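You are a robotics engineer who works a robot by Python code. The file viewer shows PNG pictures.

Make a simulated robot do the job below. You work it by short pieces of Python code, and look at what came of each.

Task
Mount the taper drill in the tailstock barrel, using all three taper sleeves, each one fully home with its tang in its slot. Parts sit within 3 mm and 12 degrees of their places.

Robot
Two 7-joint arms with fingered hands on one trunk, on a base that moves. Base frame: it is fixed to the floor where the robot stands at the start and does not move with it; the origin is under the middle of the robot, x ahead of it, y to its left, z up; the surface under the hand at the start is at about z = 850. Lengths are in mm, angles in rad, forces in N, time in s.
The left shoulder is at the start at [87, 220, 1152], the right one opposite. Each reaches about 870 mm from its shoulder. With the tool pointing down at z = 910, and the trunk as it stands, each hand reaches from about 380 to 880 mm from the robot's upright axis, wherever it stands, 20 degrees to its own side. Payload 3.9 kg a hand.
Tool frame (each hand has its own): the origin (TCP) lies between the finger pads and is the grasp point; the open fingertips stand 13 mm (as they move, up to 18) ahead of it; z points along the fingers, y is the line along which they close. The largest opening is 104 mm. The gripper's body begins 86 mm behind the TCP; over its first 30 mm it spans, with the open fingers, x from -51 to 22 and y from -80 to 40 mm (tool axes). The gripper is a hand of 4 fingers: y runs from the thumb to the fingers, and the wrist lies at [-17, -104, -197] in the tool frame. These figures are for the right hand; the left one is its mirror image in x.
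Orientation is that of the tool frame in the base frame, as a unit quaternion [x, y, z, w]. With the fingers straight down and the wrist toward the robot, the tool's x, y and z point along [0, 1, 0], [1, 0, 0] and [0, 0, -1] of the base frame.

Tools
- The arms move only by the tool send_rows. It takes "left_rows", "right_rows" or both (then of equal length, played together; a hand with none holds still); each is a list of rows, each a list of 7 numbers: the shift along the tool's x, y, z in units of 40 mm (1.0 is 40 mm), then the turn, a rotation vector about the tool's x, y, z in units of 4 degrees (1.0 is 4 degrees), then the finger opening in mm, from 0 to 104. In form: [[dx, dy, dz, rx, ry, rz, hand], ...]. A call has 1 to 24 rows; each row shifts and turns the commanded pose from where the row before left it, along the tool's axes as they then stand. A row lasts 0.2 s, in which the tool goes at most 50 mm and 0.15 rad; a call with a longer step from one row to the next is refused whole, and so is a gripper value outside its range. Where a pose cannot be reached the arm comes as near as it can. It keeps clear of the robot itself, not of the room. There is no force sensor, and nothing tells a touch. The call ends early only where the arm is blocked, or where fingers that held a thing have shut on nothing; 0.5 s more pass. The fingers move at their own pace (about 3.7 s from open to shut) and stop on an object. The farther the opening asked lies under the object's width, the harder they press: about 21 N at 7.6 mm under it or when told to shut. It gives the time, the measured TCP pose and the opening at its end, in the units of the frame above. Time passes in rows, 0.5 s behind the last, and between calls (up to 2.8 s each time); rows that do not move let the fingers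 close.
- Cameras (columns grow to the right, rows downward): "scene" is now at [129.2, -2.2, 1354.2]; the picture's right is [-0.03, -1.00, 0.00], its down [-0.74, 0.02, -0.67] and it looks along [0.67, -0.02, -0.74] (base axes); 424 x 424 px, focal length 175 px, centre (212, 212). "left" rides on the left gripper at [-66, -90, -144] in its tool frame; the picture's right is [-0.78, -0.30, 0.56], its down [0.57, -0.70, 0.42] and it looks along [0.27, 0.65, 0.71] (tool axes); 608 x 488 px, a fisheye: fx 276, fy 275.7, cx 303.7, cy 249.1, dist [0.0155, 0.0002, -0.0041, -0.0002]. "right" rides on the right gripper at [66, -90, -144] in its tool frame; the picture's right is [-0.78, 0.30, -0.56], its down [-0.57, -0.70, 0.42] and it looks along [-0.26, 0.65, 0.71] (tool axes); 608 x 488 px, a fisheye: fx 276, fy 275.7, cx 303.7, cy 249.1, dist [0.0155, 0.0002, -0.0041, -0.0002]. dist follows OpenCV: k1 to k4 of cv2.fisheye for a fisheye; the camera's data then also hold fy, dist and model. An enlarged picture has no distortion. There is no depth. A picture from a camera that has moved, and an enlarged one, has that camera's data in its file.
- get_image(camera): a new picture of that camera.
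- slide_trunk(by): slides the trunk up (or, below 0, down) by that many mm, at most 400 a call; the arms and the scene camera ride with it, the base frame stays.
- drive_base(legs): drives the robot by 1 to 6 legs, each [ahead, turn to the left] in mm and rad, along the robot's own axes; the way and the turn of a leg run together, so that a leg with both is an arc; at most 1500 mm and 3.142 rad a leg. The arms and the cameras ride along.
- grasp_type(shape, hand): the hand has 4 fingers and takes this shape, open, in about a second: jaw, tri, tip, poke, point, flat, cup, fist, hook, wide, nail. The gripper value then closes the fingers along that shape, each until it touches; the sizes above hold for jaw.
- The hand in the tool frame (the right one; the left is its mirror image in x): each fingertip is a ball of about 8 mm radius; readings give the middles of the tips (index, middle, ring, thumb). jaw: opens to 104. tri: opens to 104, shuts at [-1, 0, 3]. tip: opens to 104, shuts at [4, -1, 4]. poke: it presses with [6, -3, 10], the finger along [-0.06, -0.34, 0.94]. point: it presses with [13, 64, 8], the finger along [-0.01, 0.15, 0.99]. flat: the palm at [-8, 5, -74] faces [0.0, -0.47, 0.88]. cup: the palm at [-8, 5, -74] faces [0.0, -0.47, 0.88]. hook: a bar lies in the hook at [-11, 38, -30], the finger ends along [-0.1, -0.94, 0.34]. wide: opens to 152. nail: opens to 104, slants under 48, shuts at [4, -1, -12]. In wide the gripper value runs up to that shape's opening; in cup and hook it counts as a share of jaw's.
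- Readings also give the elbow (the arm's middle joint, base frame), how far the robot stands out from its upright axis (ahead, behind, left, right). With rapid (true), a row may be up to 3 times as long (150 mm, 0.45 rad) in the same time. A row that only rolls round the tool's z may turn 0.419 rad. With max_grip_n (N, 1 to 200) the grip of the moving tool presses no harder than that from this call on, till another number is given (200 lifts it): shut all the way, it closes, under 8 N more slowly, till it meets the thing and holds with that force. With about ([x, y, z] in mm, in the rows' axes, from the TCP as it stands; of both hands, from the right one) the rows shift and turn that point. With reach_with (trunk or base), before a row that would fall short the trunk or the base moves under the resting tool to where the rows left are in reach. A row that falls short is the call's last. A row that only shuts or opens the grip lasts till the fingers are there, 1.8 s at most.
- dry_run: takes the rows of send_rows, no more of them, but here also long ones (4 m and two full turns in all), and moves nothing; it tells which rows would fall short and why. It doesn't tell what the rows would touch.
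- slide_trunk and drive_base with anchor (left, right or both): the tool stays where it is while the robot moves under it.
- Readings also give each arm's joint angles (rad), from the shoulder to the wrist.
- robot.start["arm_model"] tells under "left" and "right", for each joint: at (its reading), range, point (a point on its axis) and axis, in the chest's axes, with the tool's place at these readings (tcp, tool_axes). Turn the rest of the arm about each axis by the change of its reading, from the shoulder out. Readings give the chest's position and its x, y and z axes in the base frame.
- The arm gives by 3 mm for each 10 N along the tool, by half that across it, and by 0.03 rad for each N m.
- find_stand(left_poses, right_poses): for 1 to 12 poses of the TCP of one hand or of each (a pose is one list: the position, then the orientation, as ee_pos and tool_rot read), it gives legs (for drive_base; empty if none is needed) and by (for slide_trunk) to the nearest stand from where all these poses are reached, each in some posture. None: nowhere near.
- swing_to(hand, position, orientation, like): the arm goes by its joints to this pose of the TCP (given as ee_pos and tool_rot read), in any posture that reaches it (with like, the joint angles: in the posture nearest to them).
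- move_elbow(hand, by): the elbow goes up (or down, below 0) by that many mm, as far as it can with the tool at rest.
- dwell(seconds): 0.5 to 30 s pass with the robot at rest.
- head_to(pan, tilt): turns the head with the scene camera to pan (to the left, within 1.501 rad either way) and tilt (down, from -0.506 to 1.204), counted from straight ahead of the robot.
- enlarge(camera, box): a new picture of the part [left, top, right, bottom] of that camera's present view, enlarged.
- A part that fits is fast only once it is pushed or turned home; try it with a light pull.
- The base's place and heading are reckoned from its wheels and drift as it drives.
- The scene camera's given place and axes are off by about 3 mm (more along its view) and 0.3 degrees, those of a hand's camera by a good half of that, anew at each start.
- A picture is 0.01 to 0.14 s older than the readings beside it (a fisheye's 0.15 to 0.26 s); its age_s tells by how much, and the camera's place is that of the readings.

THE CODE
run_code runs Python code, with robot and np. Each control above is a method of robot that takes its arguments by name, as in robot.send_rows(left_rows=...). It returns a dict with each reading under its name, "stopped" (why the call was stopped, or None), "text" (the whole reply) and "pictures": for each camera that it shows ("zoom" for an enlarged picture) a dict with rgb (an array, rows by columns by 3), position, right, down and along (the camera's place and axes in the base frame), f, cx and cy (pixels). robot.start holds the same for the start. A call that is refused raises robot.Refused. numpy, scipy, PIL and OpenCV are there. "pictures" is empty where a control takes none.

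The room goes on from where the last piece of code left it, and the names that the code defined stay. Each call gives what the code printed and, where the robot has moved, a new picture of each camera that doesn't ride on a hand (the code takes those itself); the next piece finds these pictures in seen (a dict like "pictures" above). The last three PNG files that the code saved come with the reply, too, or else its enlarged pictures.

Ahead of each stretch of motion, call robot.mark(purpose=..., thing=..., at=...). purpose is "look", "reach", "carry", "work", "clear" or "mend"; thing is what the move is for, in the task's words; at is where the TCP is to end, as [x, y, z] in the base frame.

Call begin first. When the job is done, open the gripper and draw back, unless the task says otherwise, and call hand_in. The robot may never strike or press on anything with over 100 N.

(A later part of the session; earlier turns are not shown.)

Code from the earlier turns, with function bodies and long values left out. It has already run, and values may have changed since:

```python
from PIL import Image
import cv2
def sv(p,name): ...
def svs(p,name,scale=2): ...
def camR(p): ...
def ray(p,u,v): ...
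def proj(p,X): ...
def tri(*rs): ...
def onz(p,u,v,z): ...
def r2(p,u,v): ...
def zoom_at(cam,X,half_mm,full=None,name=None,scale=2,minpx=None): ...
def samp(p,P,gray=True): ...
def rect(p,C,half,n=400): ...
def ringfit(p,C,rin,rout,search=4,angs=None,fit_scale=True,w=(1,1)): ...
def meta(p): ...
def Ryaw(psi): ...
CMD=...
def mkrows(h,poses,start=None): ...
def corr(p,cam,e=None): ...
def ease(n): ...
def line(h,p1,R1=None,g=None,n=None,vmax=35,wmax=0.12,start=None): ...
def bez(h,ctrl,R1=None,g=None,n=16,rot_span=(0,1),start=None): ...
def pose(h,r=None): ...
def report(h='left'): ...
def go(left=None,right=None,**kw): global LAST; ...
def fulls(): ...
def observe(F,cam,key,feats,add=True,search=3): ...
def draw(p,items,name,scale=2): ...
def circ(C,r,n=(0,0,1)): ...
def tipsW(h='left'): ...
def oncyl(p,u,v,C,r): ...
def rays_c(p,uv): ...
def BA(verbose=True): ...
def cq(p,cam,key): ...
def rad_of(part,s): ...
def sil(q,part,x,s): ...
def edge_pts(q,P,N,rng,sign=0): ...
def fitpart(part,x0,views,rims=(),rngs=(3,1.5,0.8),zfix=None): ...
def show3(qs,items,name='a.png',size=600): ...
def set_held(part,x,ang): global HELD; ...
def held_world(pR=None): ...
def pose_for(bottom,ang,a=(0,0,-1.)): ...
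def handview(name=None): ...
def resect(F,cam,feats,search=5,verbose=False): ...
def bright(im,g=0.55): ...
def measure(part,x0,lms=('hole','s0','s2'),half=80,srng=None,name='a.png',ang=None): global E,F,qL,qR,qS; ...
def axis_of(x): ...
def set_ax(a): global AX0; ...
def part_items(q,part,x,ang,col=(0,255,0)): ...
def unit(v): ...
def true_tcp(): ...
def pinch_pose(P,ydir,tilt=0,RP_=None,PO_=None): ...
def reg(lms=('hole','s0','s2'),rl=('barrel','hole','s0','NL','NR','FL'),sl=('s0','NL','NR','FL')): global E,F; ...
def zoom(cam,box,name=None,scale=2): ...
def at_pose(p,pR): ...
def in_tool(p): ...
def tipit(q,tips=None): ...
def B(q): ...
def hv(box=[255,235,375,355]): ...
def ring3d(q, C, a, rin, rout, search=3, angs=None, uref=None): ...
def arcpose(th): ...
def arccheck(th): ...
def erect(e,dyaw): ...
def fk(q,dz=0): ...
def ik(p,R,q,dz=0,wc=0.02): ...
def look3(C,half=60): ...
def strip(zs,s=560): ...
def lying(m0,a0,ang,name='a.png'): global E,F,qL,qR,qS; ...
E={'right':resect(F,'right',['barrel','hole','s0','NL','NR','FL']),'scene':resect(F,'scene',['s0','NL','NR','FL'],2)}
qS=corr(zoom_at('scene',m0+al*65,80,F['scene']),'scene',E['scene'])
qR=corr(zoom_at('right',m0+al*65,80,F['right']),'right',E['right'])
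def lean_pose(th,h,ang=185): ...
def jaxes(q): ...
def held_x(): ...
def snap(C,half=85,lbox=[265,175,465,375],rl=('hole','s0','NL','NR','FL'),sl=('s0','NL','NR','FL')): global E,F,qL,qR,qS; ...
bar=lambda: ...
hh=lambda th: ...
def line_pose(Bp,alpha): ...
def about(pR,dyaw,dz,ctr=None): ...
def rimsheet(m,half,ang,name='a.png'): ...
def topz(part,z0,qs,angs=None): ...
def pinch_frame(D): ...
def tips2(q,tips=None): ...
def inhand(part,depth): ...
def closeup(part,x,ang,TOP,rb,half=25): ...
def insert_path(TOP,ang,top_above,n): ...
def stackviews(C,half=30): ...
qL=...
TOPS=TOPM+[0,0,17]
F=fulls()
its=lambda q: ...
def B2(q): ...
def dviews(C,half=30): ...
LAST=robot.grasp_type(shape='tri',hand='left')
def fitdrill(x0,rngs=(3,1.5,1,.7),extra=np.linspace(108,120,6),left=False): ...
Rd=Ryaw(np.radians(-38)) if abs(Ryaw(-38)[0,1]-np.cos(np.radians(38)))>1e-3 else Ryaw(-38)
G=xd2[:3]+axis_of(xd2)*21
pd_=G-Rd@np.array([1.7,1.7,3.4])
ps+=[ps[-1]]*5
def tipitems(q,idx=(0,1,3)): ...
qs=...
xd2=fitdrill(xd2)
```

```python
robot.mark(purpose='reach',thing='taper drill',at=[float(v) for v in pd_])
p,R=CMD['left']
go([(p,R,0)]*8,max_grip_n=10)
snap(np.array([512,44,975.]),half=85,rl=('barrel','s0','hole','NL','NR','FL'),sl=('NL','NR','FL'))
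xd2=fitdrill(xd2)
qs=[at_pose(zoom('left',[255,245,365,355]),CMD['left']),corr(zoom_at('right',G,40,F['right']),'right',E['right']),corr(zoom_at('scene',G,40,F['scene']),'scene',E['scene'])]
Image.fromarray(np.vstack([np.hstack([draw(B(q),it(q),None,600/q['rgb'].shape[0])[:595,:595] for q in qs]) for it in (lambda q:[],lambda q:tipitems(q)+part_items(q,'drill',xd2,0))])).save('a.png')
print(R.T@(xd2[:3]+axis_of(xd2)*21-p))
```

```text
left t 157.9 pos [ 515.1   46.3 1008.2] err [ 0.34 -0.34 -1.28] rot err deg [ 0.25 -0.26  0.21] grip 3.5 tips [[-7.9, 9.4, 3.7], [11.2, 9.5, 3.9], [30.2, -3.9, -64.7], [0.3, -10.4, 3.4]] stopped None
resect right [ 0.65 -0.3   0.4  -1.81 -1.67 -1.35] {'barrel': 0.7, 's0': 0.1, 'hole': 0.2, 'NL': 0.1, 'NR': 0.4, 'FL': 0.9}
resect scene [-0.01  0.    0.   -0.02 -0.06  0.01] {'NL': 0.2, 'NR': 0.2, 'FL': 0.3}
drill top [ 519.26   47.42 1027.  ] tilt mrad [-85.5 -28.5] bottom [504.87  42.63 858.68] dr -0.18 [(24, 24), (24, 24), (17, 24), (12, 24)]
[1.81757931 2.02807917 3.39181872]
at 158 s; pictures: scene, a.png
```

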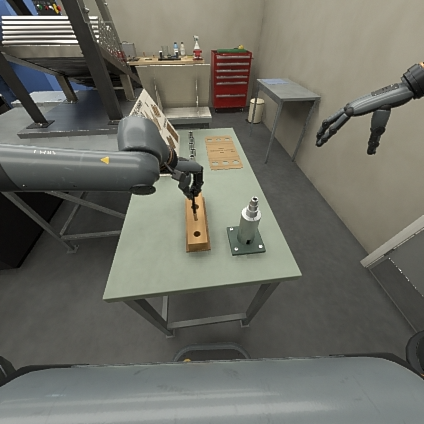

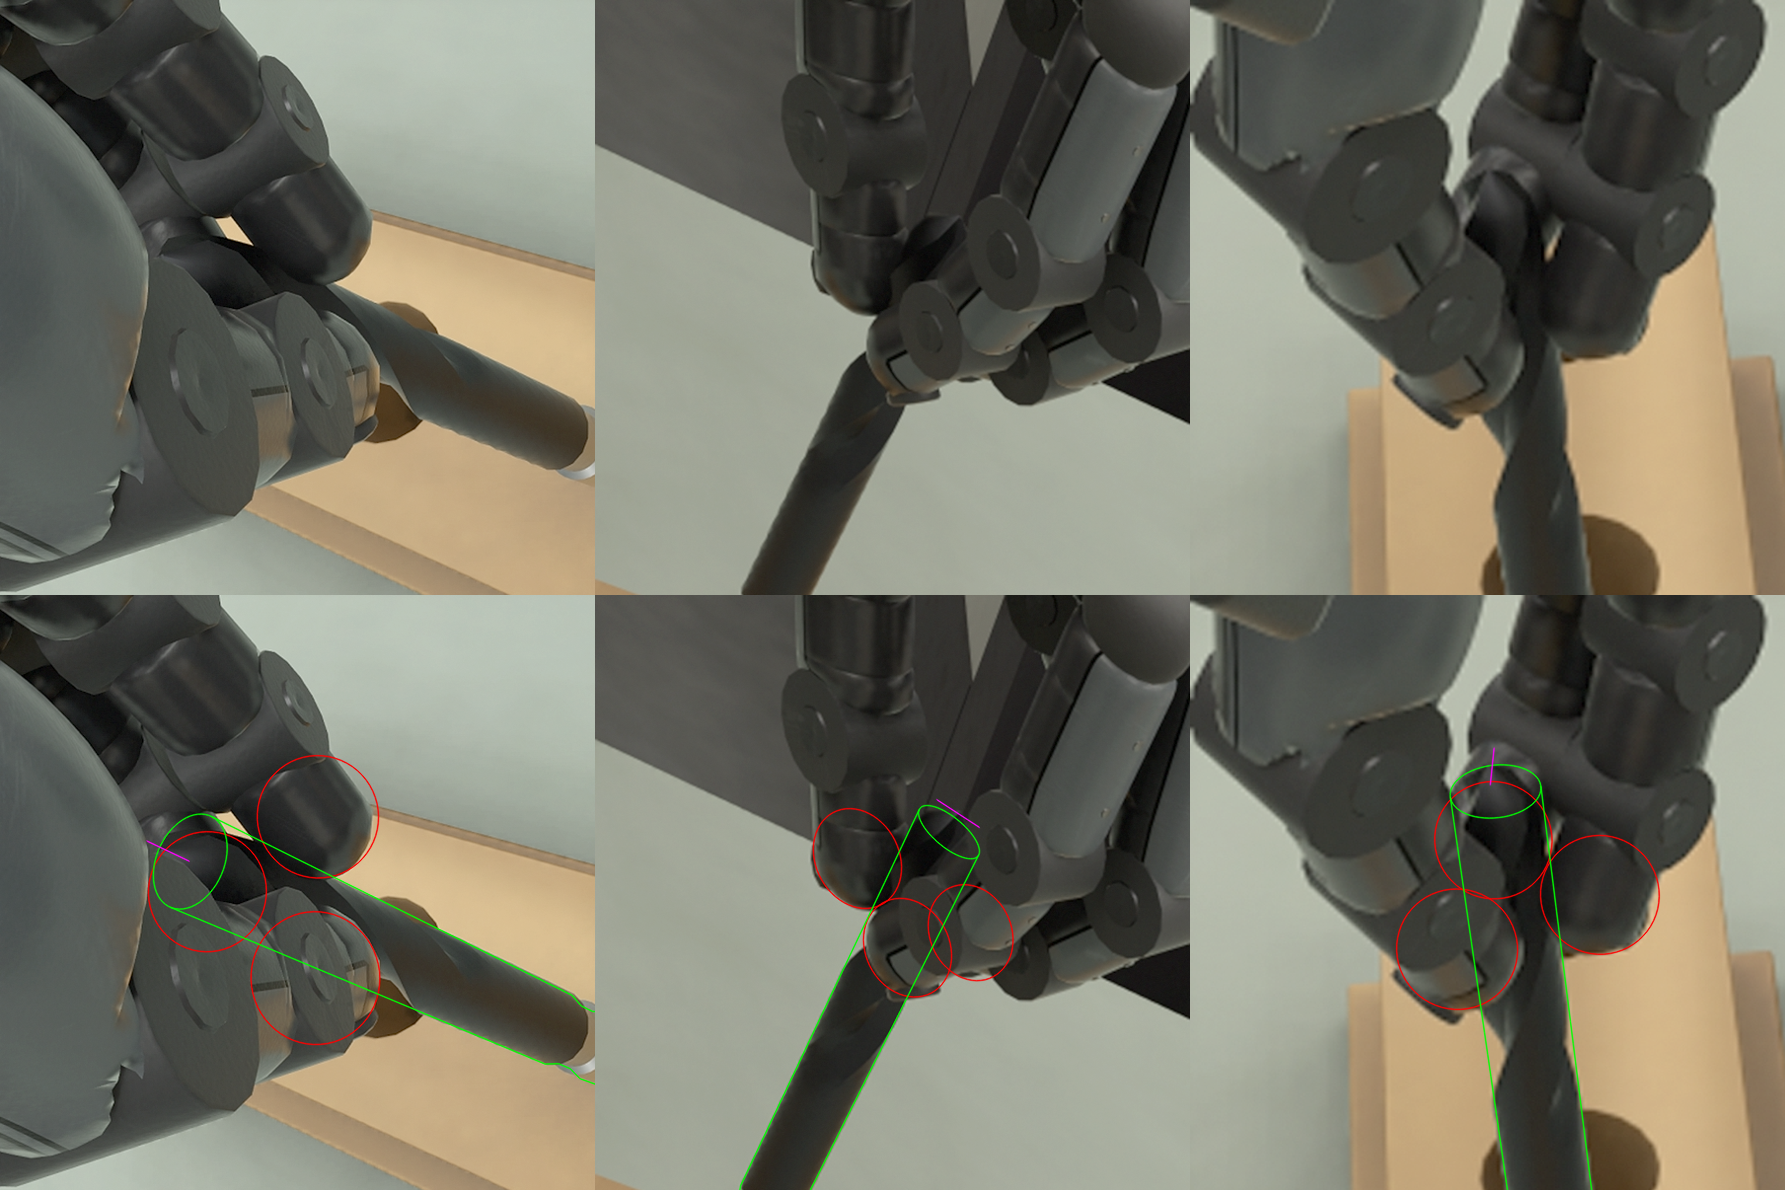

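```python
p,R=CMD['left']
gp=np.array([1.8,2.0,3.4])
p1=np.array([506.8,42.6,1006.1+26])-R@gp
robot.mark(purpose='carry',thing='taper drill',at=[float(v) for v in p1])
go(bez('left',[np.r_[p1[:2],p[2]+2],np.r_[p1[:2],p[2]+8],p1],n=9),max_grip_n=12)
snap(np.array([507,43,975.]),half=90,rl=('barrel','s0','hole','NL','NR','FL'),sl=('NL','NR','FL'))
xd3=fitdrill([506.8,42.6,1053.4,0,0],rngs=(4,2,1,.7))
qs=[at_pose(zoom('left',[255,245,385,375]),CMD['left']),qR,qS]
Image.fromarray(np.vstack([np.hstack([draw(B(q),it(q),None,600/q['rgb'].shape[0])[:595,:595] for q in qs]) for it in (lambda q:[],lambda q:tipitems(q)+part_items(q,'drill',xd3,0)+[(circ(xd3[:3]+axis_of(xd3)*98,6,axis_of(xd3)),(0,255,255))])])).save('a.png')
p,R=CMD['left'];print(R.T@(xd3[:3]+axis_of(xd3)*21-p))
```

```text
left t 159.9 pos [ 506.8   43.2 1033. ] err [ 2.68  0.79 -2.5 ] rot err deg [ 0.25 -0.26  0.21] grip 3.7 tips [[-7.3, 9.2, 4.8], [11.0, 7.3, 3.4], [30.2, -3.9, -64.7], [0.1, -10.0, 1.9]] stopped None
resect right [ 0.48 -0.69  0.19 -2.33 -1.29 -1.84] {'barrel': 0.9, 's0': 0.3, 'hole': 0.0, 'NL': 0.1, 'NR': 0.6, 'FL': 0.2}
resect scene [-0.01 -0.01  0.    0.03 -0.05 -0.01] {'NL': 0.1, 'NR': 0.1, 'FL': 0.3}
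drill top [ 507.77   43.28 1053.4 ] tilt mrad [-11.4   5.2] bottom [505.84  44.17 884.41] dr -0.19 [(24, 24), (24, 24), (17, 24), (15, 24)]
[2.86975086 2.08567316 3.09834419]
at 160 s; pictures: scene, a.png
```

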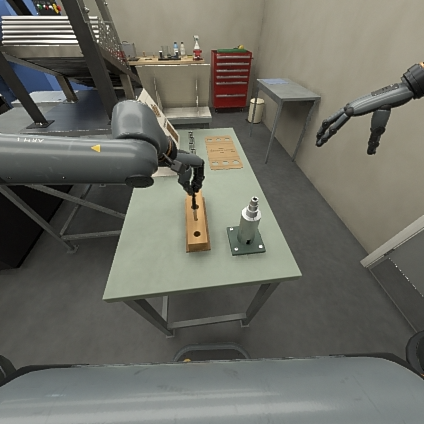

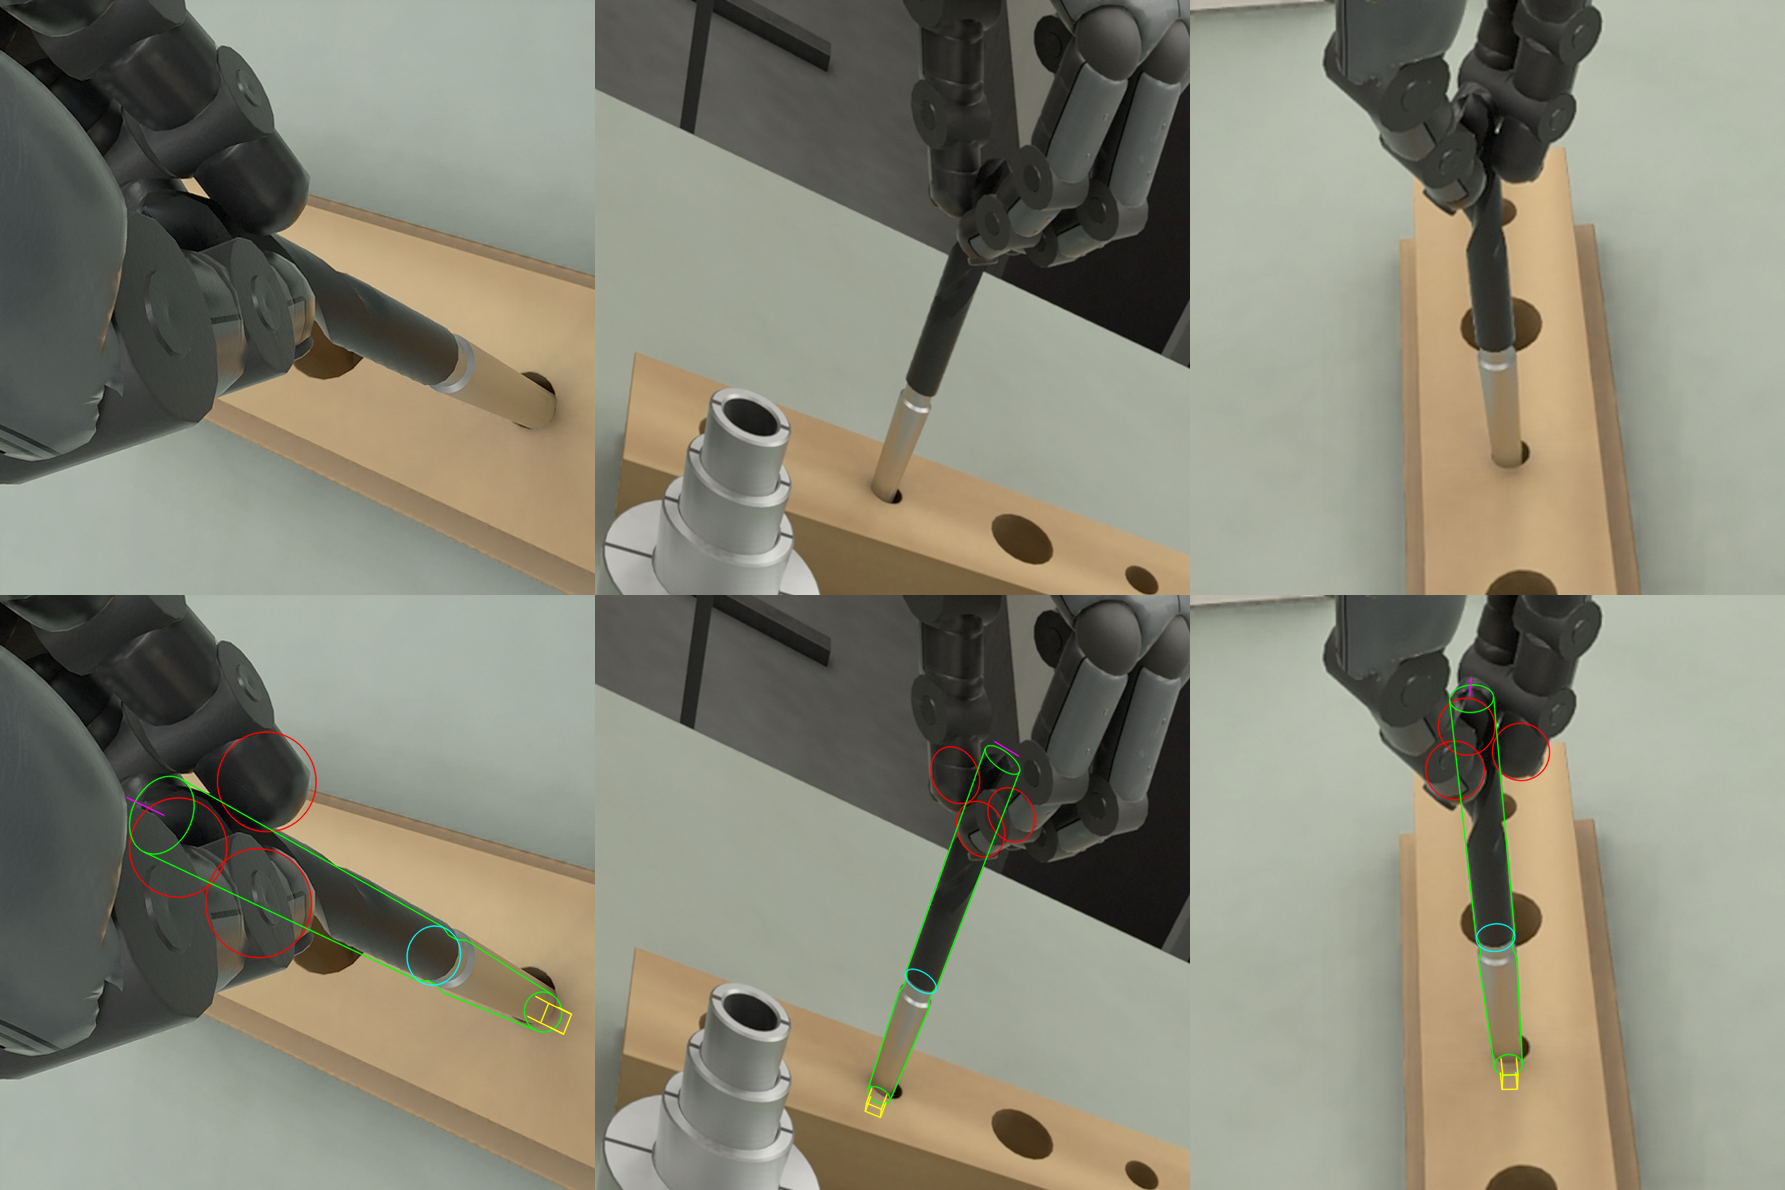

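```python
q0=qs[0]; q1=at_pose(zoom('left',[255,245,385,375]),CMD['left'])
Image.fromarray(np.hstack([B(q0)['rgb'],B(q1)['rgb'],np.clip(np.abs(q0['rgb'].astype(int)-q1['rgb'])*4,0,255).astype(np.uint8)])).save('a.png')
p,R=CMD['left']
pm=np.array([500,30,p[2]+135])
for psi in (-130,-110,-90,-60,-38,-10,20,40,52):
    RR=Ryaw(psi); pt=TOPS+[0,0,9+148]-RR@gp
    poses=[(pm,R,0),(pt,RR,0),(pt-[0,0,74],RR,0)]
    try:
        r=robot.dry_run(left_rows=mkrows('left',poses)); print(psi,r['text'][:400].replace('\n',' | '))
    except Exception as e: print(psi,e)
```

```text
-130 every row is in reach | left fingertips at the last pose, as now bent (base frame): [[442.0, -122.0, 1126.0], [456.0, -133.0, 1127.0], [479.0, -136.0, 1195.0], [459.0, -112.0, 1128.0]]
-110 every row is in reach | left fingertips at the last pose, as now bent (base frame): [[443.0, -126.0, 1126.0], [460.0, -131.0, 1127.0], [482.0, -126.0, 1195.0], [456.0, -111.0, 1128.0]]
-90 every row is in reach | left fingertips at the last pose, as now bent (base frame): [[444.0, -129.0, 1126.0], [462.0, -128.0, 1127.0], [481.0, -116.0, 1195.0], [451.0, -110.0, 1128.0]]
-60 every row is in reach | left fingertips at the last pose, as now bent (base frame): [[449.0, -133.0, 1126.0], [464.0, -123.0, 1127.0], [474.0, -103.0, 1195.0], [446.0, -113.0, 1128.0]]
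-38 every row is in reach | left fingertips at the last pose, as now bent (base frame): [[453.0, -134.0, 1126.0], [464.0, -119.0, 1127.0], [466.0, -97.0, 1195.0], [443.0, -116.0, 1128.0]]
-10 every row is in reach | left fingertips at the last pose, as now bent (base frame): [[459.0, -132.0, 1126.0], [461.0, -114.0, 1127.0], [452.0, -94.0, 1195.0], [441.0, -122.0, 1128.0]]
20 every row is in reach | left fingertips at the last pose, as now bent (base frame): [[463.0, -128.0, 1126.0], [456.0, -112.0, 1127.0], [438.0, -98.0, 1195.0], [443.0, -128.0, 1128.0]]
40 every row is in reach | left fingertips at the last pose, as now bent (base frame): [[464.0, -125.0, 1126.0], [452.0, -111.0, 1127.0], [430.0, -105.0, 1195.0], [445.0, -131.0, 1128.0]]
52 every row is in reach | left fingertips at the last pose, as now bent (base frame): [[464.0, -122.0, 1126.0], [450.0, -112.0, 1127.0], [427.0, -110.0, 1195.0], [447.0, -133.0, 1128.0]]
at 160 s; pictures: scene, a.png
```

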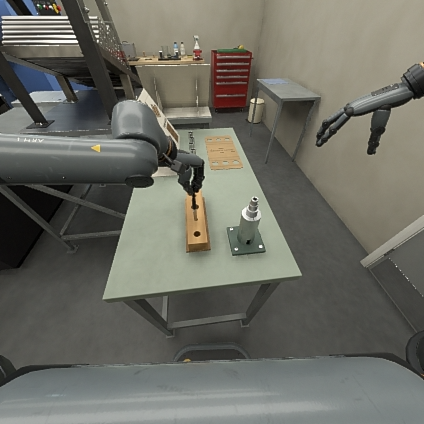

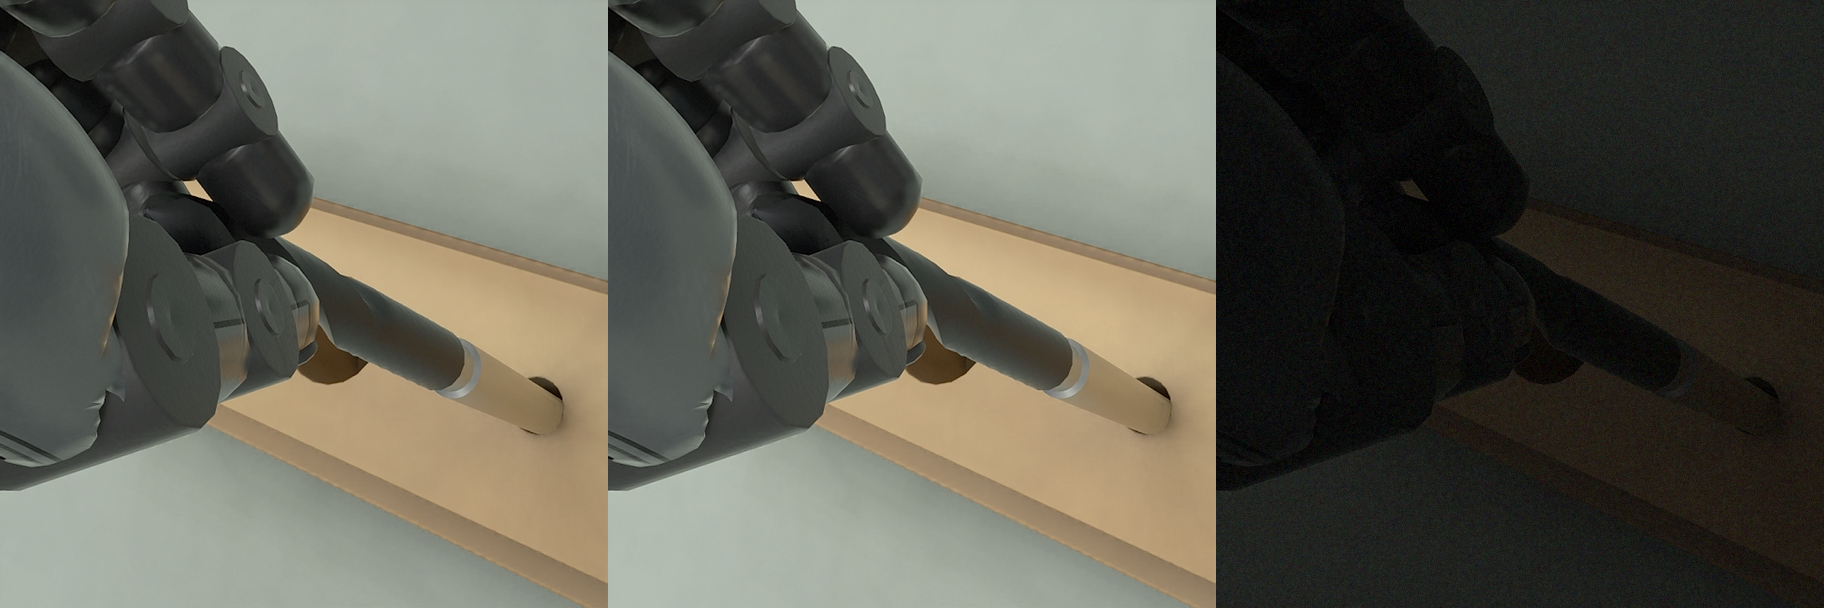

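```python
p,R=CMD['left']
pm=np.array([490,0,1050+148.])-R@gp
robot.mark(purpose='carry',thing='taper drill',at=[float(v) for v in pm])
go(bez('left',[p+[0,0,90],p+[0,0,150],pm],n=20))
p,R=CMD['left']; top=p+R@gp+[0,0,21]
snap(top-[0,0,110],half=70,lbox=[275,255,395,375],rl=('barrel','s0','hole','NL','NR','FL'),sl=('NL','NR','FL'))
xd4=np.r_[top,-11,5]
Image.fromarray(np.vstack([np.hstack([draw(B(q),it(q),None,600/q['rgb'].shape[0])[:595,:595] for q in (qL,qR,qS)]) for it in (lambda q:[],lambda q:part_items(q,'drill',xd4,0)+[(circ(xd4[:3]+axis_of(xd4)*98,6,axis_of(xd4)),(0,255,255))])])).save('a.png')
```

```text
left t 164.4 pos [ 489.5    0.  1200.5] err [ 2.18  0.19 -0.9 ] rot err deg [ 0.31 -0.11  0.21] grip 4.2 tips [[-7.3, 7.8, 3.6], [11.0, 7.3, 3.4], [30.2, -3.9, -64.7], [0.1, -10.0, 1.9]] stopped None
resect right [ 0.34 -0.64 -0.07 -2.29 -1.18 -1.85] {'barrel': 0.9, 's0': 0.3, 'hole': 0.0, 'NL': 0.2, 'NR': 0.7, 'FL': 0.4}
resect scene [-0.01  0.01 -0.   -0.07 -0.05  0.02] {'NL': 0.2, 'NR': 0.2, 'FL': 0.3}
at 164 s; pictures: scene, a.png
```

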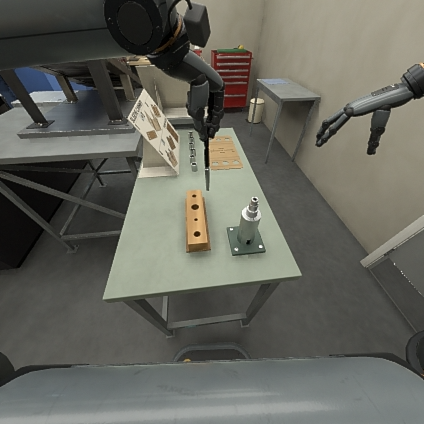

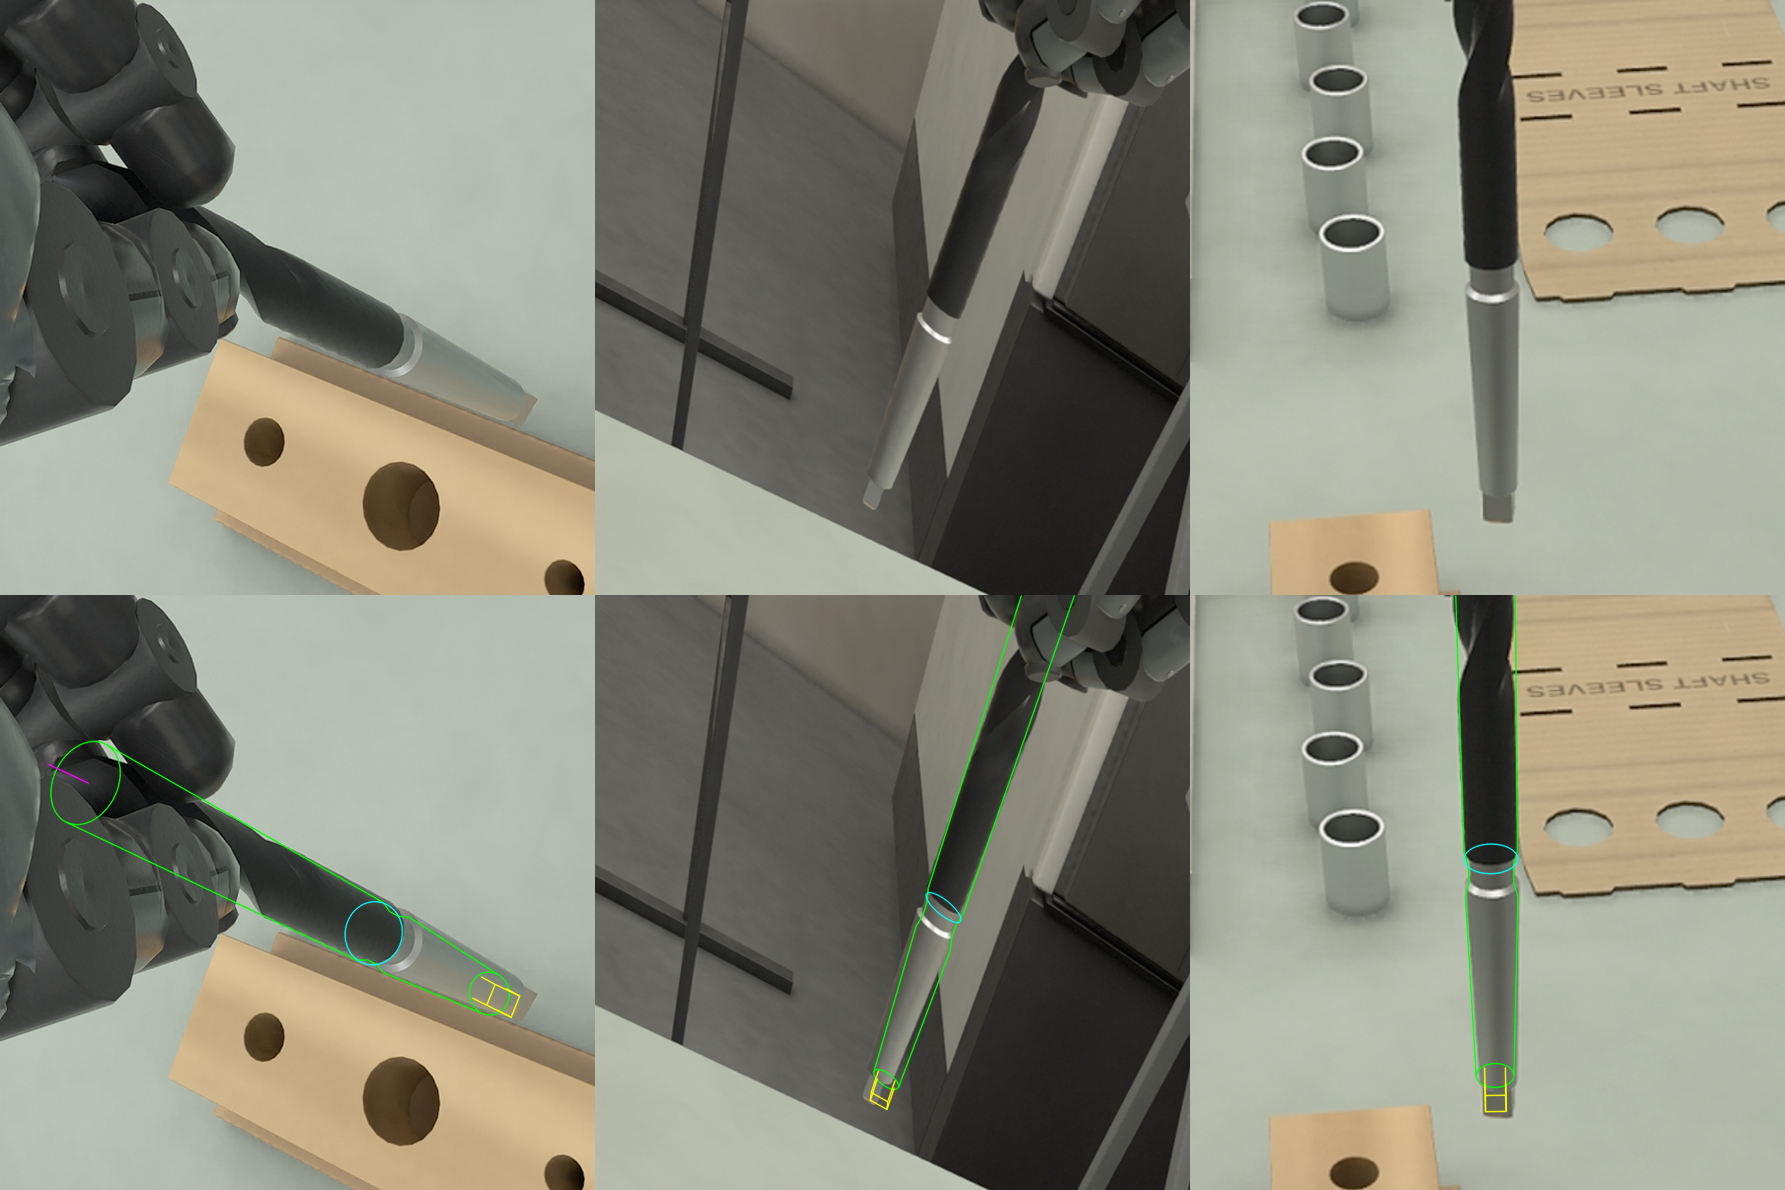

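```python
s=np.r_[np.linspace(62,95,18),np.linspace(108,156,24)]
xd4=fitpart('drill',np.r_[top+[-0.5,0,0],-18,2],[(qR,s),(qS,s)],[],rngs=(3,1.5,1,.7),zfix=top[2])
Bt=xd4[:3]+axis_of(xd4)*162
uv=proj(at_pose(F['left'],CMD['left']),Bt); print(uv)
uv=np.ravel(uv)
tq=[at_pose(zoom('left',[int(uv[0]-14),int(uv[1]-14),int(uv[0]+14),int(uv[1]+14)]),CMD['left']),corr(zoom_at('right',Bt,14,F['right']),'right',E['right']),corr(zoom_at('scene',Bt,14,F['scene']),'scene',E['scene'])]
print([q['rgb'].shape for q in tq],[q['f'] for q in tq])
Image.fromarray(np.vstack([np.hstack([draw(B(q),it(q),None,600/q['rgb'].shape[0])[:595,:595] for q in tq]) for it in (lambda q:[],lambda q:part_items(q,'drill',xd4,90))])).save('a.png')
for q in tq:
    d=Bt-q['position']; print(np.degrees(np.arctan2(d[1],d[0])),np.degrees(np.arcsin(d[2]/np.linalg.norm(d))),np.linalg.norm(d))
```

```text
drill top [4.9188e+02 8.2000e-01 1.2190e+03] tilt mrad [-38.   -5.2] bottom [ 4.85470e+02 -5.00000e-02  1.05012e+03] dr -0.13 [(28, 42), (42, 42), (42, 42), (42, 42)]
[380.02103309 339.31009562]
[(608, 608, 3), (608, 608, 3), (424, 424, 3)] [2268.1, 2268.1, 2793.6]
-1.5047939549791387 -68.97729771932346 309.4367934250076
84.65961905080204 -28.403050594019042 462.89555559051155
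0.2136179679348762 -39.87953689098672 470.660862556832
at 164 s; pictures: a.png
```

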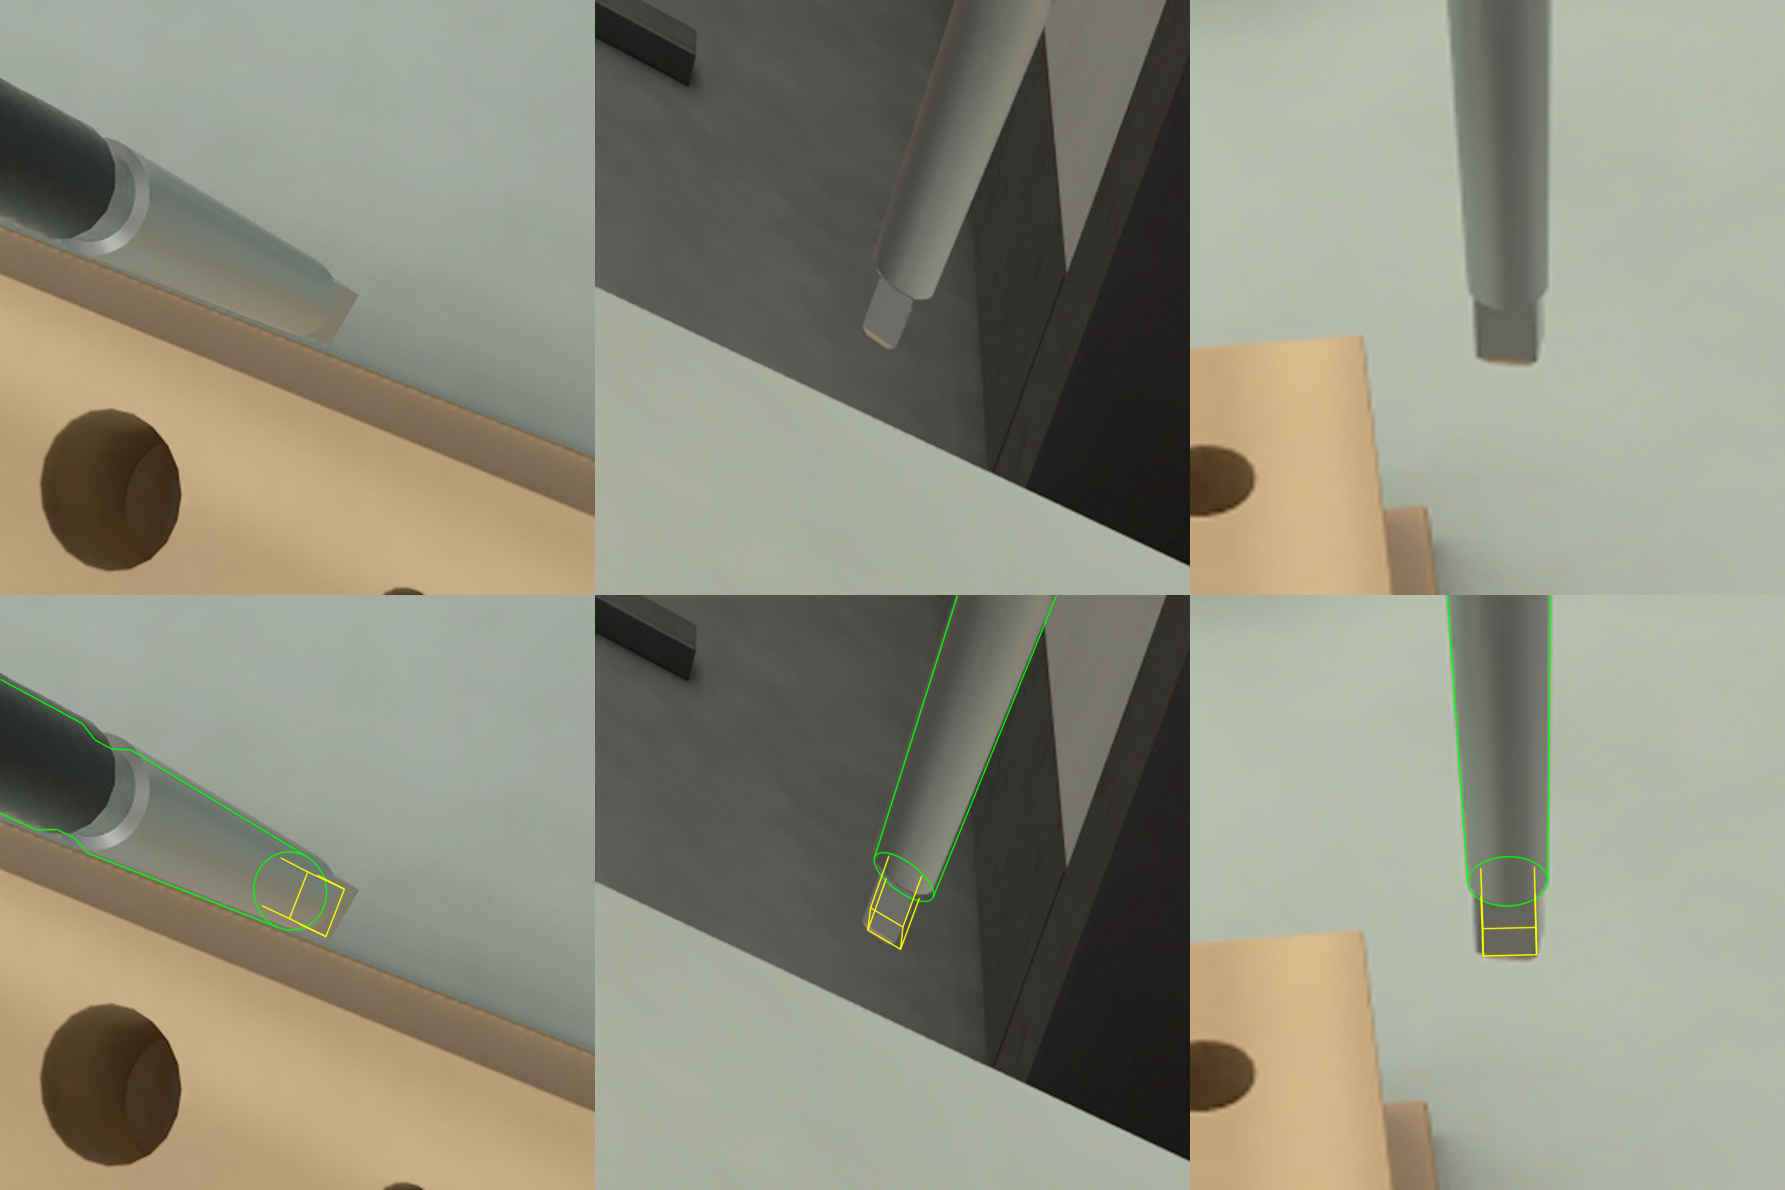

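```python
def edge_ang(q,a,b,z,sc):
    A=onz(q,np.array(a)/sc,z); Bb=onz(q,np.array(b)/sc,z); d=Bb-A
    return np.degrees(np.arctan2(d[1],d[0]))%180,np.linalg.norm(d),A,Bb
try:
    print(edge_ang(tq[0],(359,295),(331,344),1050.5,600/608))
    print(edge_ang(tq[2],(1478-1190,358),(1536-1190,362),1050.5,600/424))
except Exception as e: print(e)
def crop(q,X,h,size=600):
    uv=np.ravel(proj(q,X)); im=Image.fromarray(q['rgb']).crop((int(uv[0]-h),int(uv[1]-h),int(uv[0]+h),int(uv[1]+h))).resize((size,size),Image.BICUBIC)
    a=np.array(im).astype(float); lo,hi=np.percentile(a,[0.5,99.5]); return np.clip((a-lo)/(hi-lo)*255,0,255).astype(np.uint8)
Bt=xd4[:3]+axis_of(xd4)*165
Image.fromarray(np.hstack([crop(q,Bt,60) for q in tq])).save('a.png')
```

```text
onz() missing 1 required positional argument: 'z'
at 164 s; pictures: a.png
```

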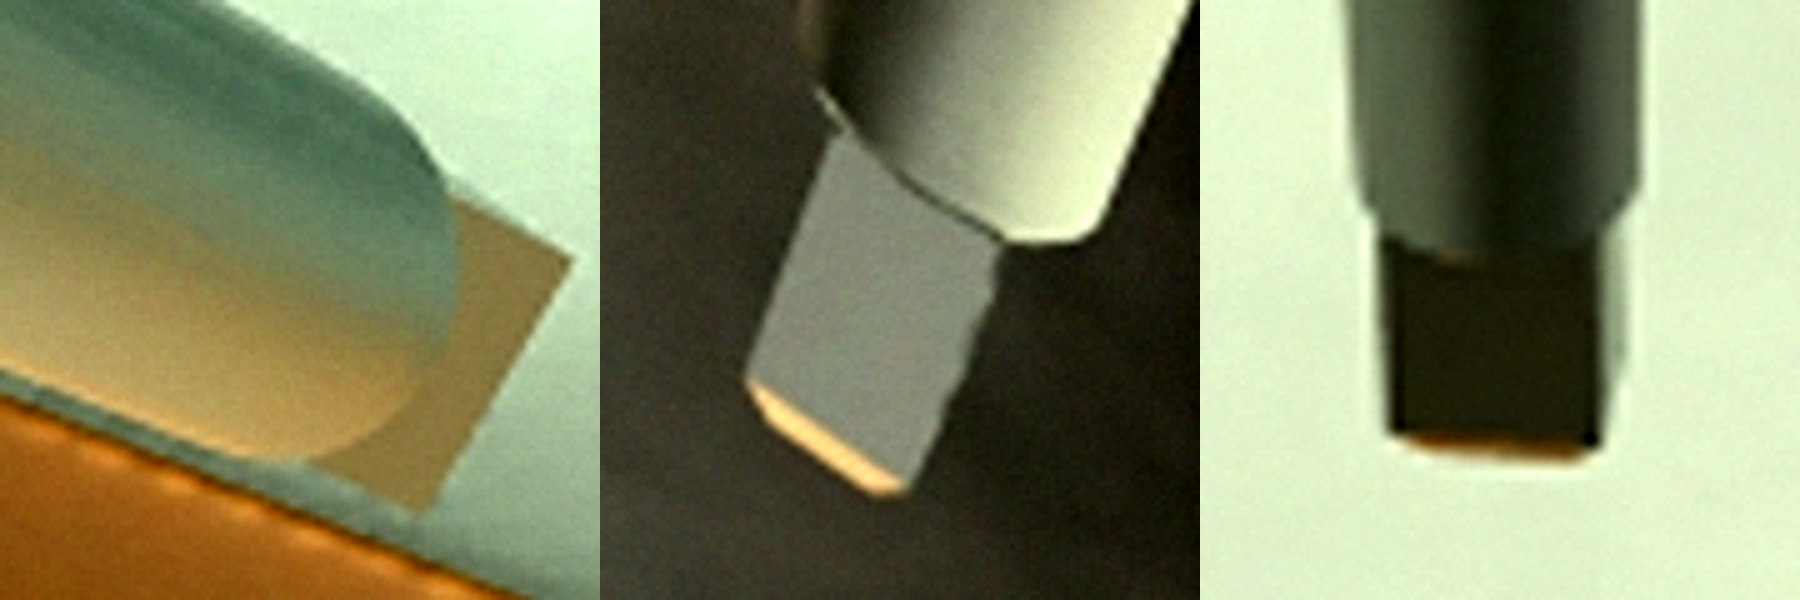

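```python
def cuv(q,X,h,pt,size=600):
    uv=np.ravel(proj(q,X)); return np.array([int(uv[0]-h),int(uv[1]-h)])+np.array(pt)*2*h/size
def edge_ang(q,X,h,a,b,x,s=168):
    ax=axis_of(x); P0=x[:3]+ax*s; out=[]
    for pt in (a,b):
        o,d=ray(q,*cuv(q,X,h,pt)); out.append(o+d*((P0-o)@ax)/(d@ax))
    d=out[1]-out[0]; return round(np.degrees(np.arctan2(d[1],d[0]))%180,1),round(np.linalg.norm(d),2),((out[0]+out[1])/2-P0).round(2)
print(edge_ang(tq[0],Bt,60,(574,261),(420,516),xd4))
print(edge_ang(tq[1],Bt,60,(146,376),(308,487),xd4))
print(edge_ang(tq[2],Bt,60,(188,434),(405,446),xd4))
set_held('drill',xd4,81.5)
for ang in (4.2,184.2):
    pt,RR=pose_for(TOPS+[0,0,9],ang); print(pt.round(1),np.degrees(np.arctan2(RR[1,1],RR[0,1])).round(1),RR[:,2].round(3))
    ps=bez('left',[CMD['left'][0]+[-5,-30,15],pt+[5,30,12],pt],RR,n=20,rot_span=(0,1))
    r=robot.dry_run(left_rows=mkrows('left',ps+[(pt-[0,0,40],RR,0),(pt-[0,0,76],RR,0),(pt-[0,0,20],RR,0)])); print(r['text'][:500])
```

```text
(np.float64(80.2), np.float64(7.38), array([-4.13, -0.17,  0.16]))
(np.float64(170.8), np.float64(5.18), array([-1.21, -3.79,  0.07]))
(np.float64(82.8), np.float64(7.32), array([-3.68,  0.3 ,  0.14]))
held {'part': 'drill', 'top': array([  3.606,   2.975, -17.6  ]), 'a': array([-0.027, -0.027,  0.999]), 'u': array([ 0.87 , -0.493,  0.011])}
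[ 450.2 -118.9 1205.8] -115.3 [ 0.013 -0.036 -0.999]
every row is in reach
left fingertips at the last pose, as now bent (base frame): [[442.0, -123.0, 1181.0], [458.0, -131.0, 1181.0], [479.0, -125.0, 1249.0], [456.0, -110.0, 1181.0]]
[ 453.7 -126.1 1205.8] 64.7 [-0.013  0.036 -0.999]
every row is in reach
left fingertips at the last pose, as now bent (base frame): [[465.0, -122.0, 1181.0], [448.0, -114.0, 1181.0], [427.0, -119.0, 1249.0], [451.0, -135.0, 1181.0]]
at 164 s; pictures: scene
```

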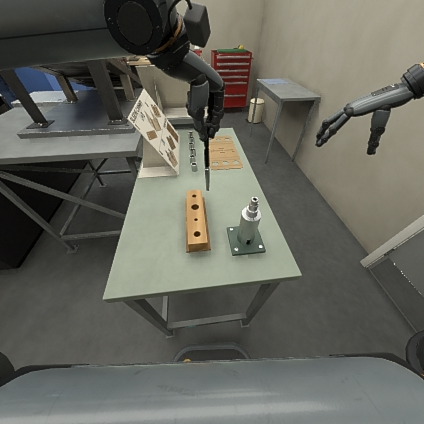

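```python
xd4b=xd4.copy(); xd4b[3]-=4
set_held('drill',xd4b,81.0)
pt,RR=pose_for(TOPS+[0,0,10],4.2)
robot.mark(purpose='carry',thing='taper drill',at=[float(v) for v in pt])
go(bez('left',[CMD['left'][0]+[-8,-30,20],pt+[4,15,18],pt],RR,n=22,rot_span=(0,1)))
xe,ae=held_world()
snap(TOPS+[0,0,55],half=75,lbox=[275,255,405,385],rl=('barrel','s0','hole','NL','NR','FL'),sl=('NL','NR','FL'))
Image.fromarray(np.vstack([np.hstack([draw(B(q),it(q),None,600/q['rgb'].shape[0])[:595,:595] for q in (qL,qR,qS)]) for it in (lambda q:[],lambda q:part_items(q,'drill',xe,ae)+[(circ(xe[:3]+axis_of(xe)*98,6,axis_of(xe)),(0,255,255)),(circ(TOPS,6),(255,0,0))])])).save('a.png')
```

```text
held {'part': 'drill', 'top': array([  3.606,   2.975, -17.6  ]), 'a': array([-0.03 , -0.03 ,  0.999]), 'u': array([ 0.874, -0.485,  0.012])}
left t 169.1 pos [ 452.5 -119.2 1204.8] err [ 2.35 -0.22 -2.  ] rot err deg [0.01 0.16 0.1 ] grip 4.6 tips [[-7.3, 7.8, 3.6], [11.0, 7.3, 3.4], [30.2, -3.9, -64.7], [0.1, -10.0, 1.9]] stopped None
resect right [ 0.51 -0.59  0.16 -2.38 -1.26 -1.83] {'barrel': 0.9, 's0': 0.4, 'hole': 0.1, 'NL': 0.2, 'NR': 0.8, 'FL': 0.2}
resect scene [-0.01  0.   -0.   -0.01 -0.06  0.01] {'NL': 0.1, 'NR': 0.2, 'FL': 0.3}
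at 169 s; pictures: scene, a.png
```

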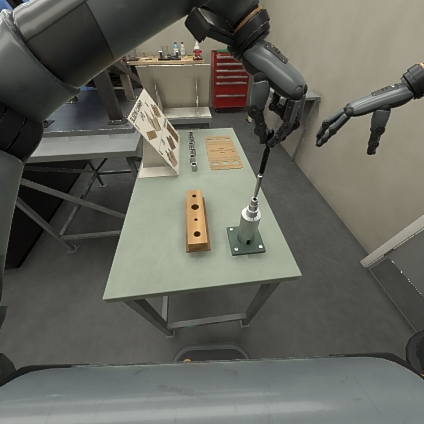

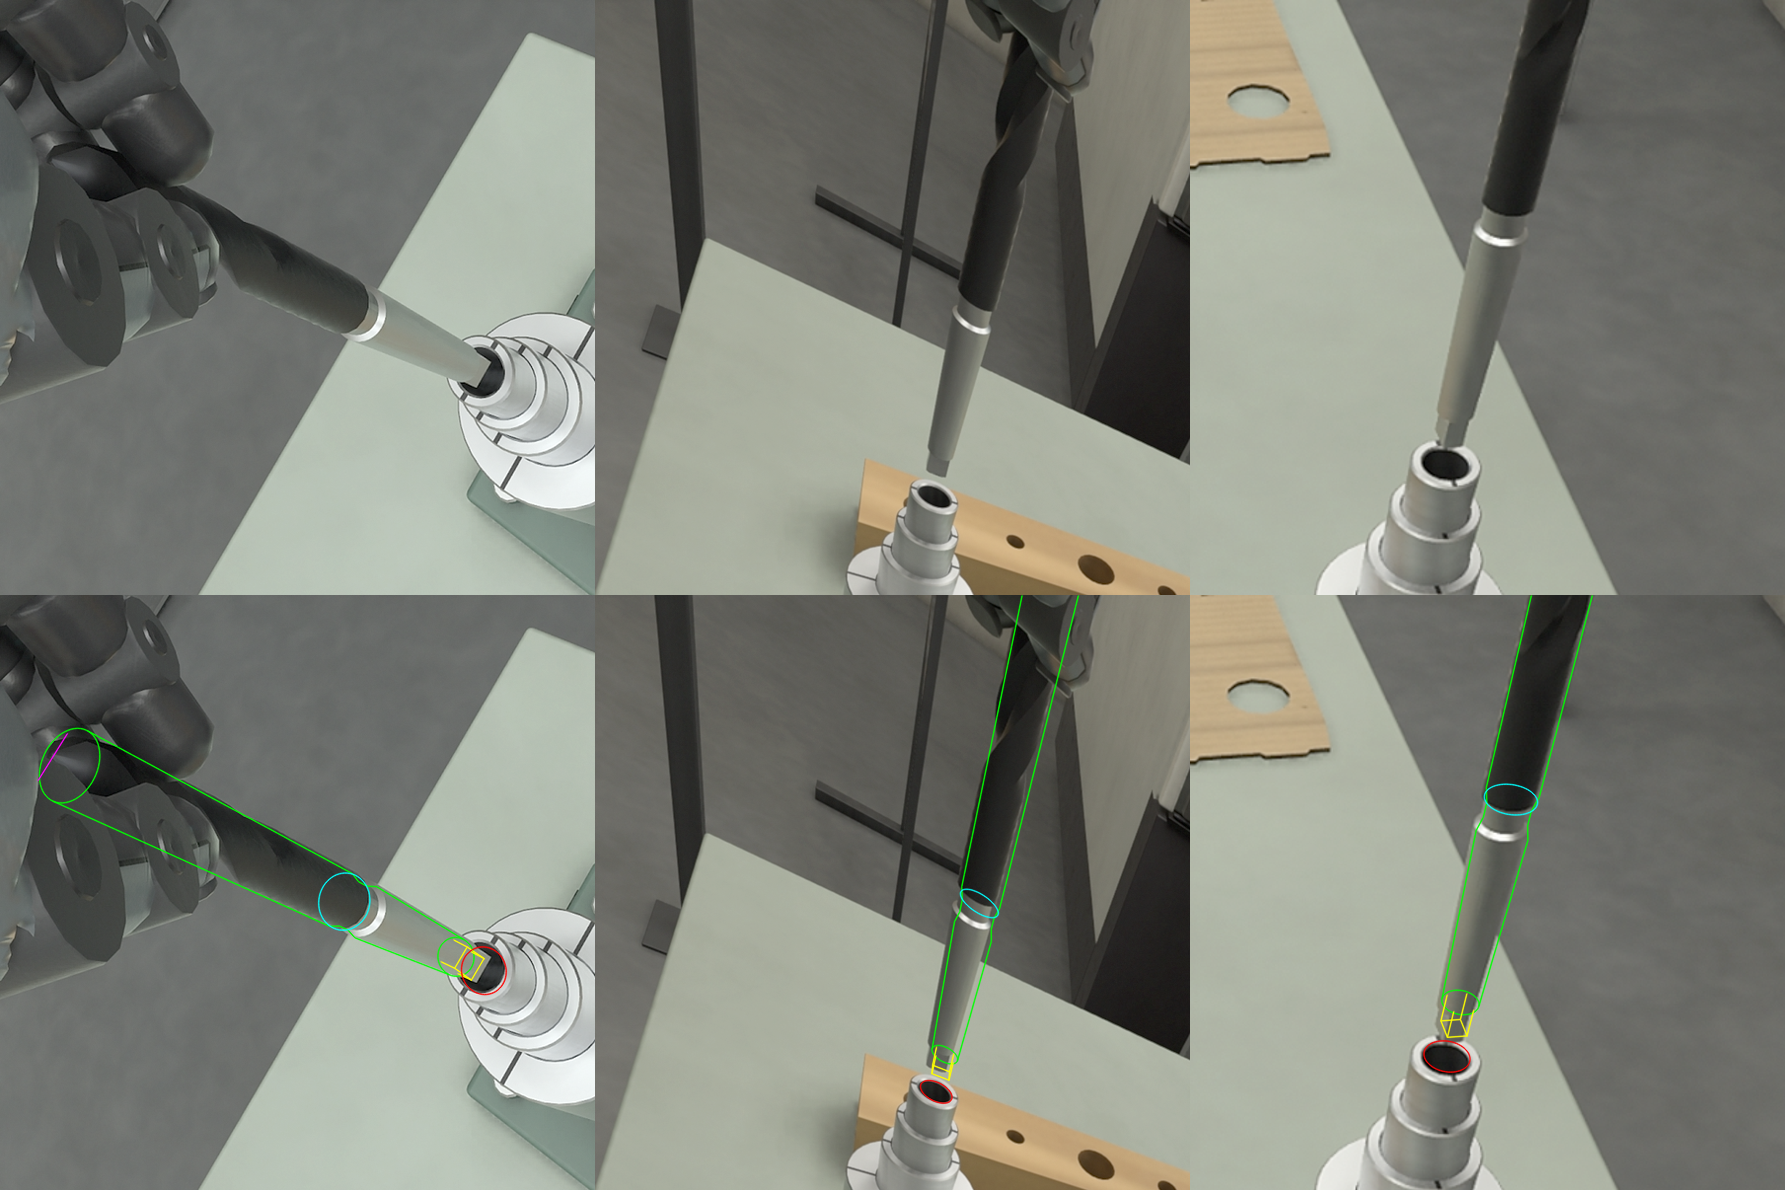

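```python
s=np.r_[np.linspace(62,95,18),np.linspace(108,156,24)]
x5=fitpart('drill',np.r_[xe[:2]+[-1,1],xe[2],0,3],[(qR,s),(qS,s)],[],rngs=(2.5,1.2,.7),zfix=xe[2])
Bt=TOPS+[0,0,10]
uv=np.ravel(proj(at_pose(F['left'],CMD['left']),Bt))
tq=[at_pose(zoom('left',[int(uv[0]-14),int(uv[1]-14),int(uv[0]+14),int(uv[1]+14)]),CMD['left']),corr(zoom_at('right',Bt,14,F['right']),'right',E['right']),corr(zoom_at('scene',Bt,14,F['scene']),'scene',E['scene'])]
def cropdraw(q,X,h,items,size=600):
    uv=np.ravel(proj(q,X)); o=np.array([int(uv[0]-h),int(uv[1]-h)])
    a=np.array(Image.fromarray(B(q)['rgb']).crop((o[0],o[1],o[0]+2*h,o[1]+2*h)).resize((size,size),Image.BICUBIC))
    for P,col in items:
        u=(proj(q,np.array(P,float))-o)*size/(2*h)-0.5
        cv2.polylines(a,[np.round(u*16).astype(np.int32)],False,col,1,cv2.LINE_AA,4)
    return a
ul=np.array([np.cos(np.radians(4.2)),np.sin(np.radians(4.2)),0])
Image.fromarray(np.vstack([np.hstack([cropdraw(q,Bt,140,it(q)) for q in tq]) for it in (lambda q:[],lambda q:part_items(q,'drill',x5,4.2)+[(circ(TOPS,6),(255,0,0)),(circ(TOPS,9),(255,0,0)),([TOPS-ul*10,TOPS+ul*10],(255,0,255))])])).save('a.png')
```

```text
drill top [ 451.38 -122.08 1224.58] tilt mrad [-9.   8.5] bottom [ 449.86 -120.64 1055.59] dr -0.2 [(41, 42), (37, 42), (38, 42), (42, 42)]
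at 169 s; pictures: a.png
```

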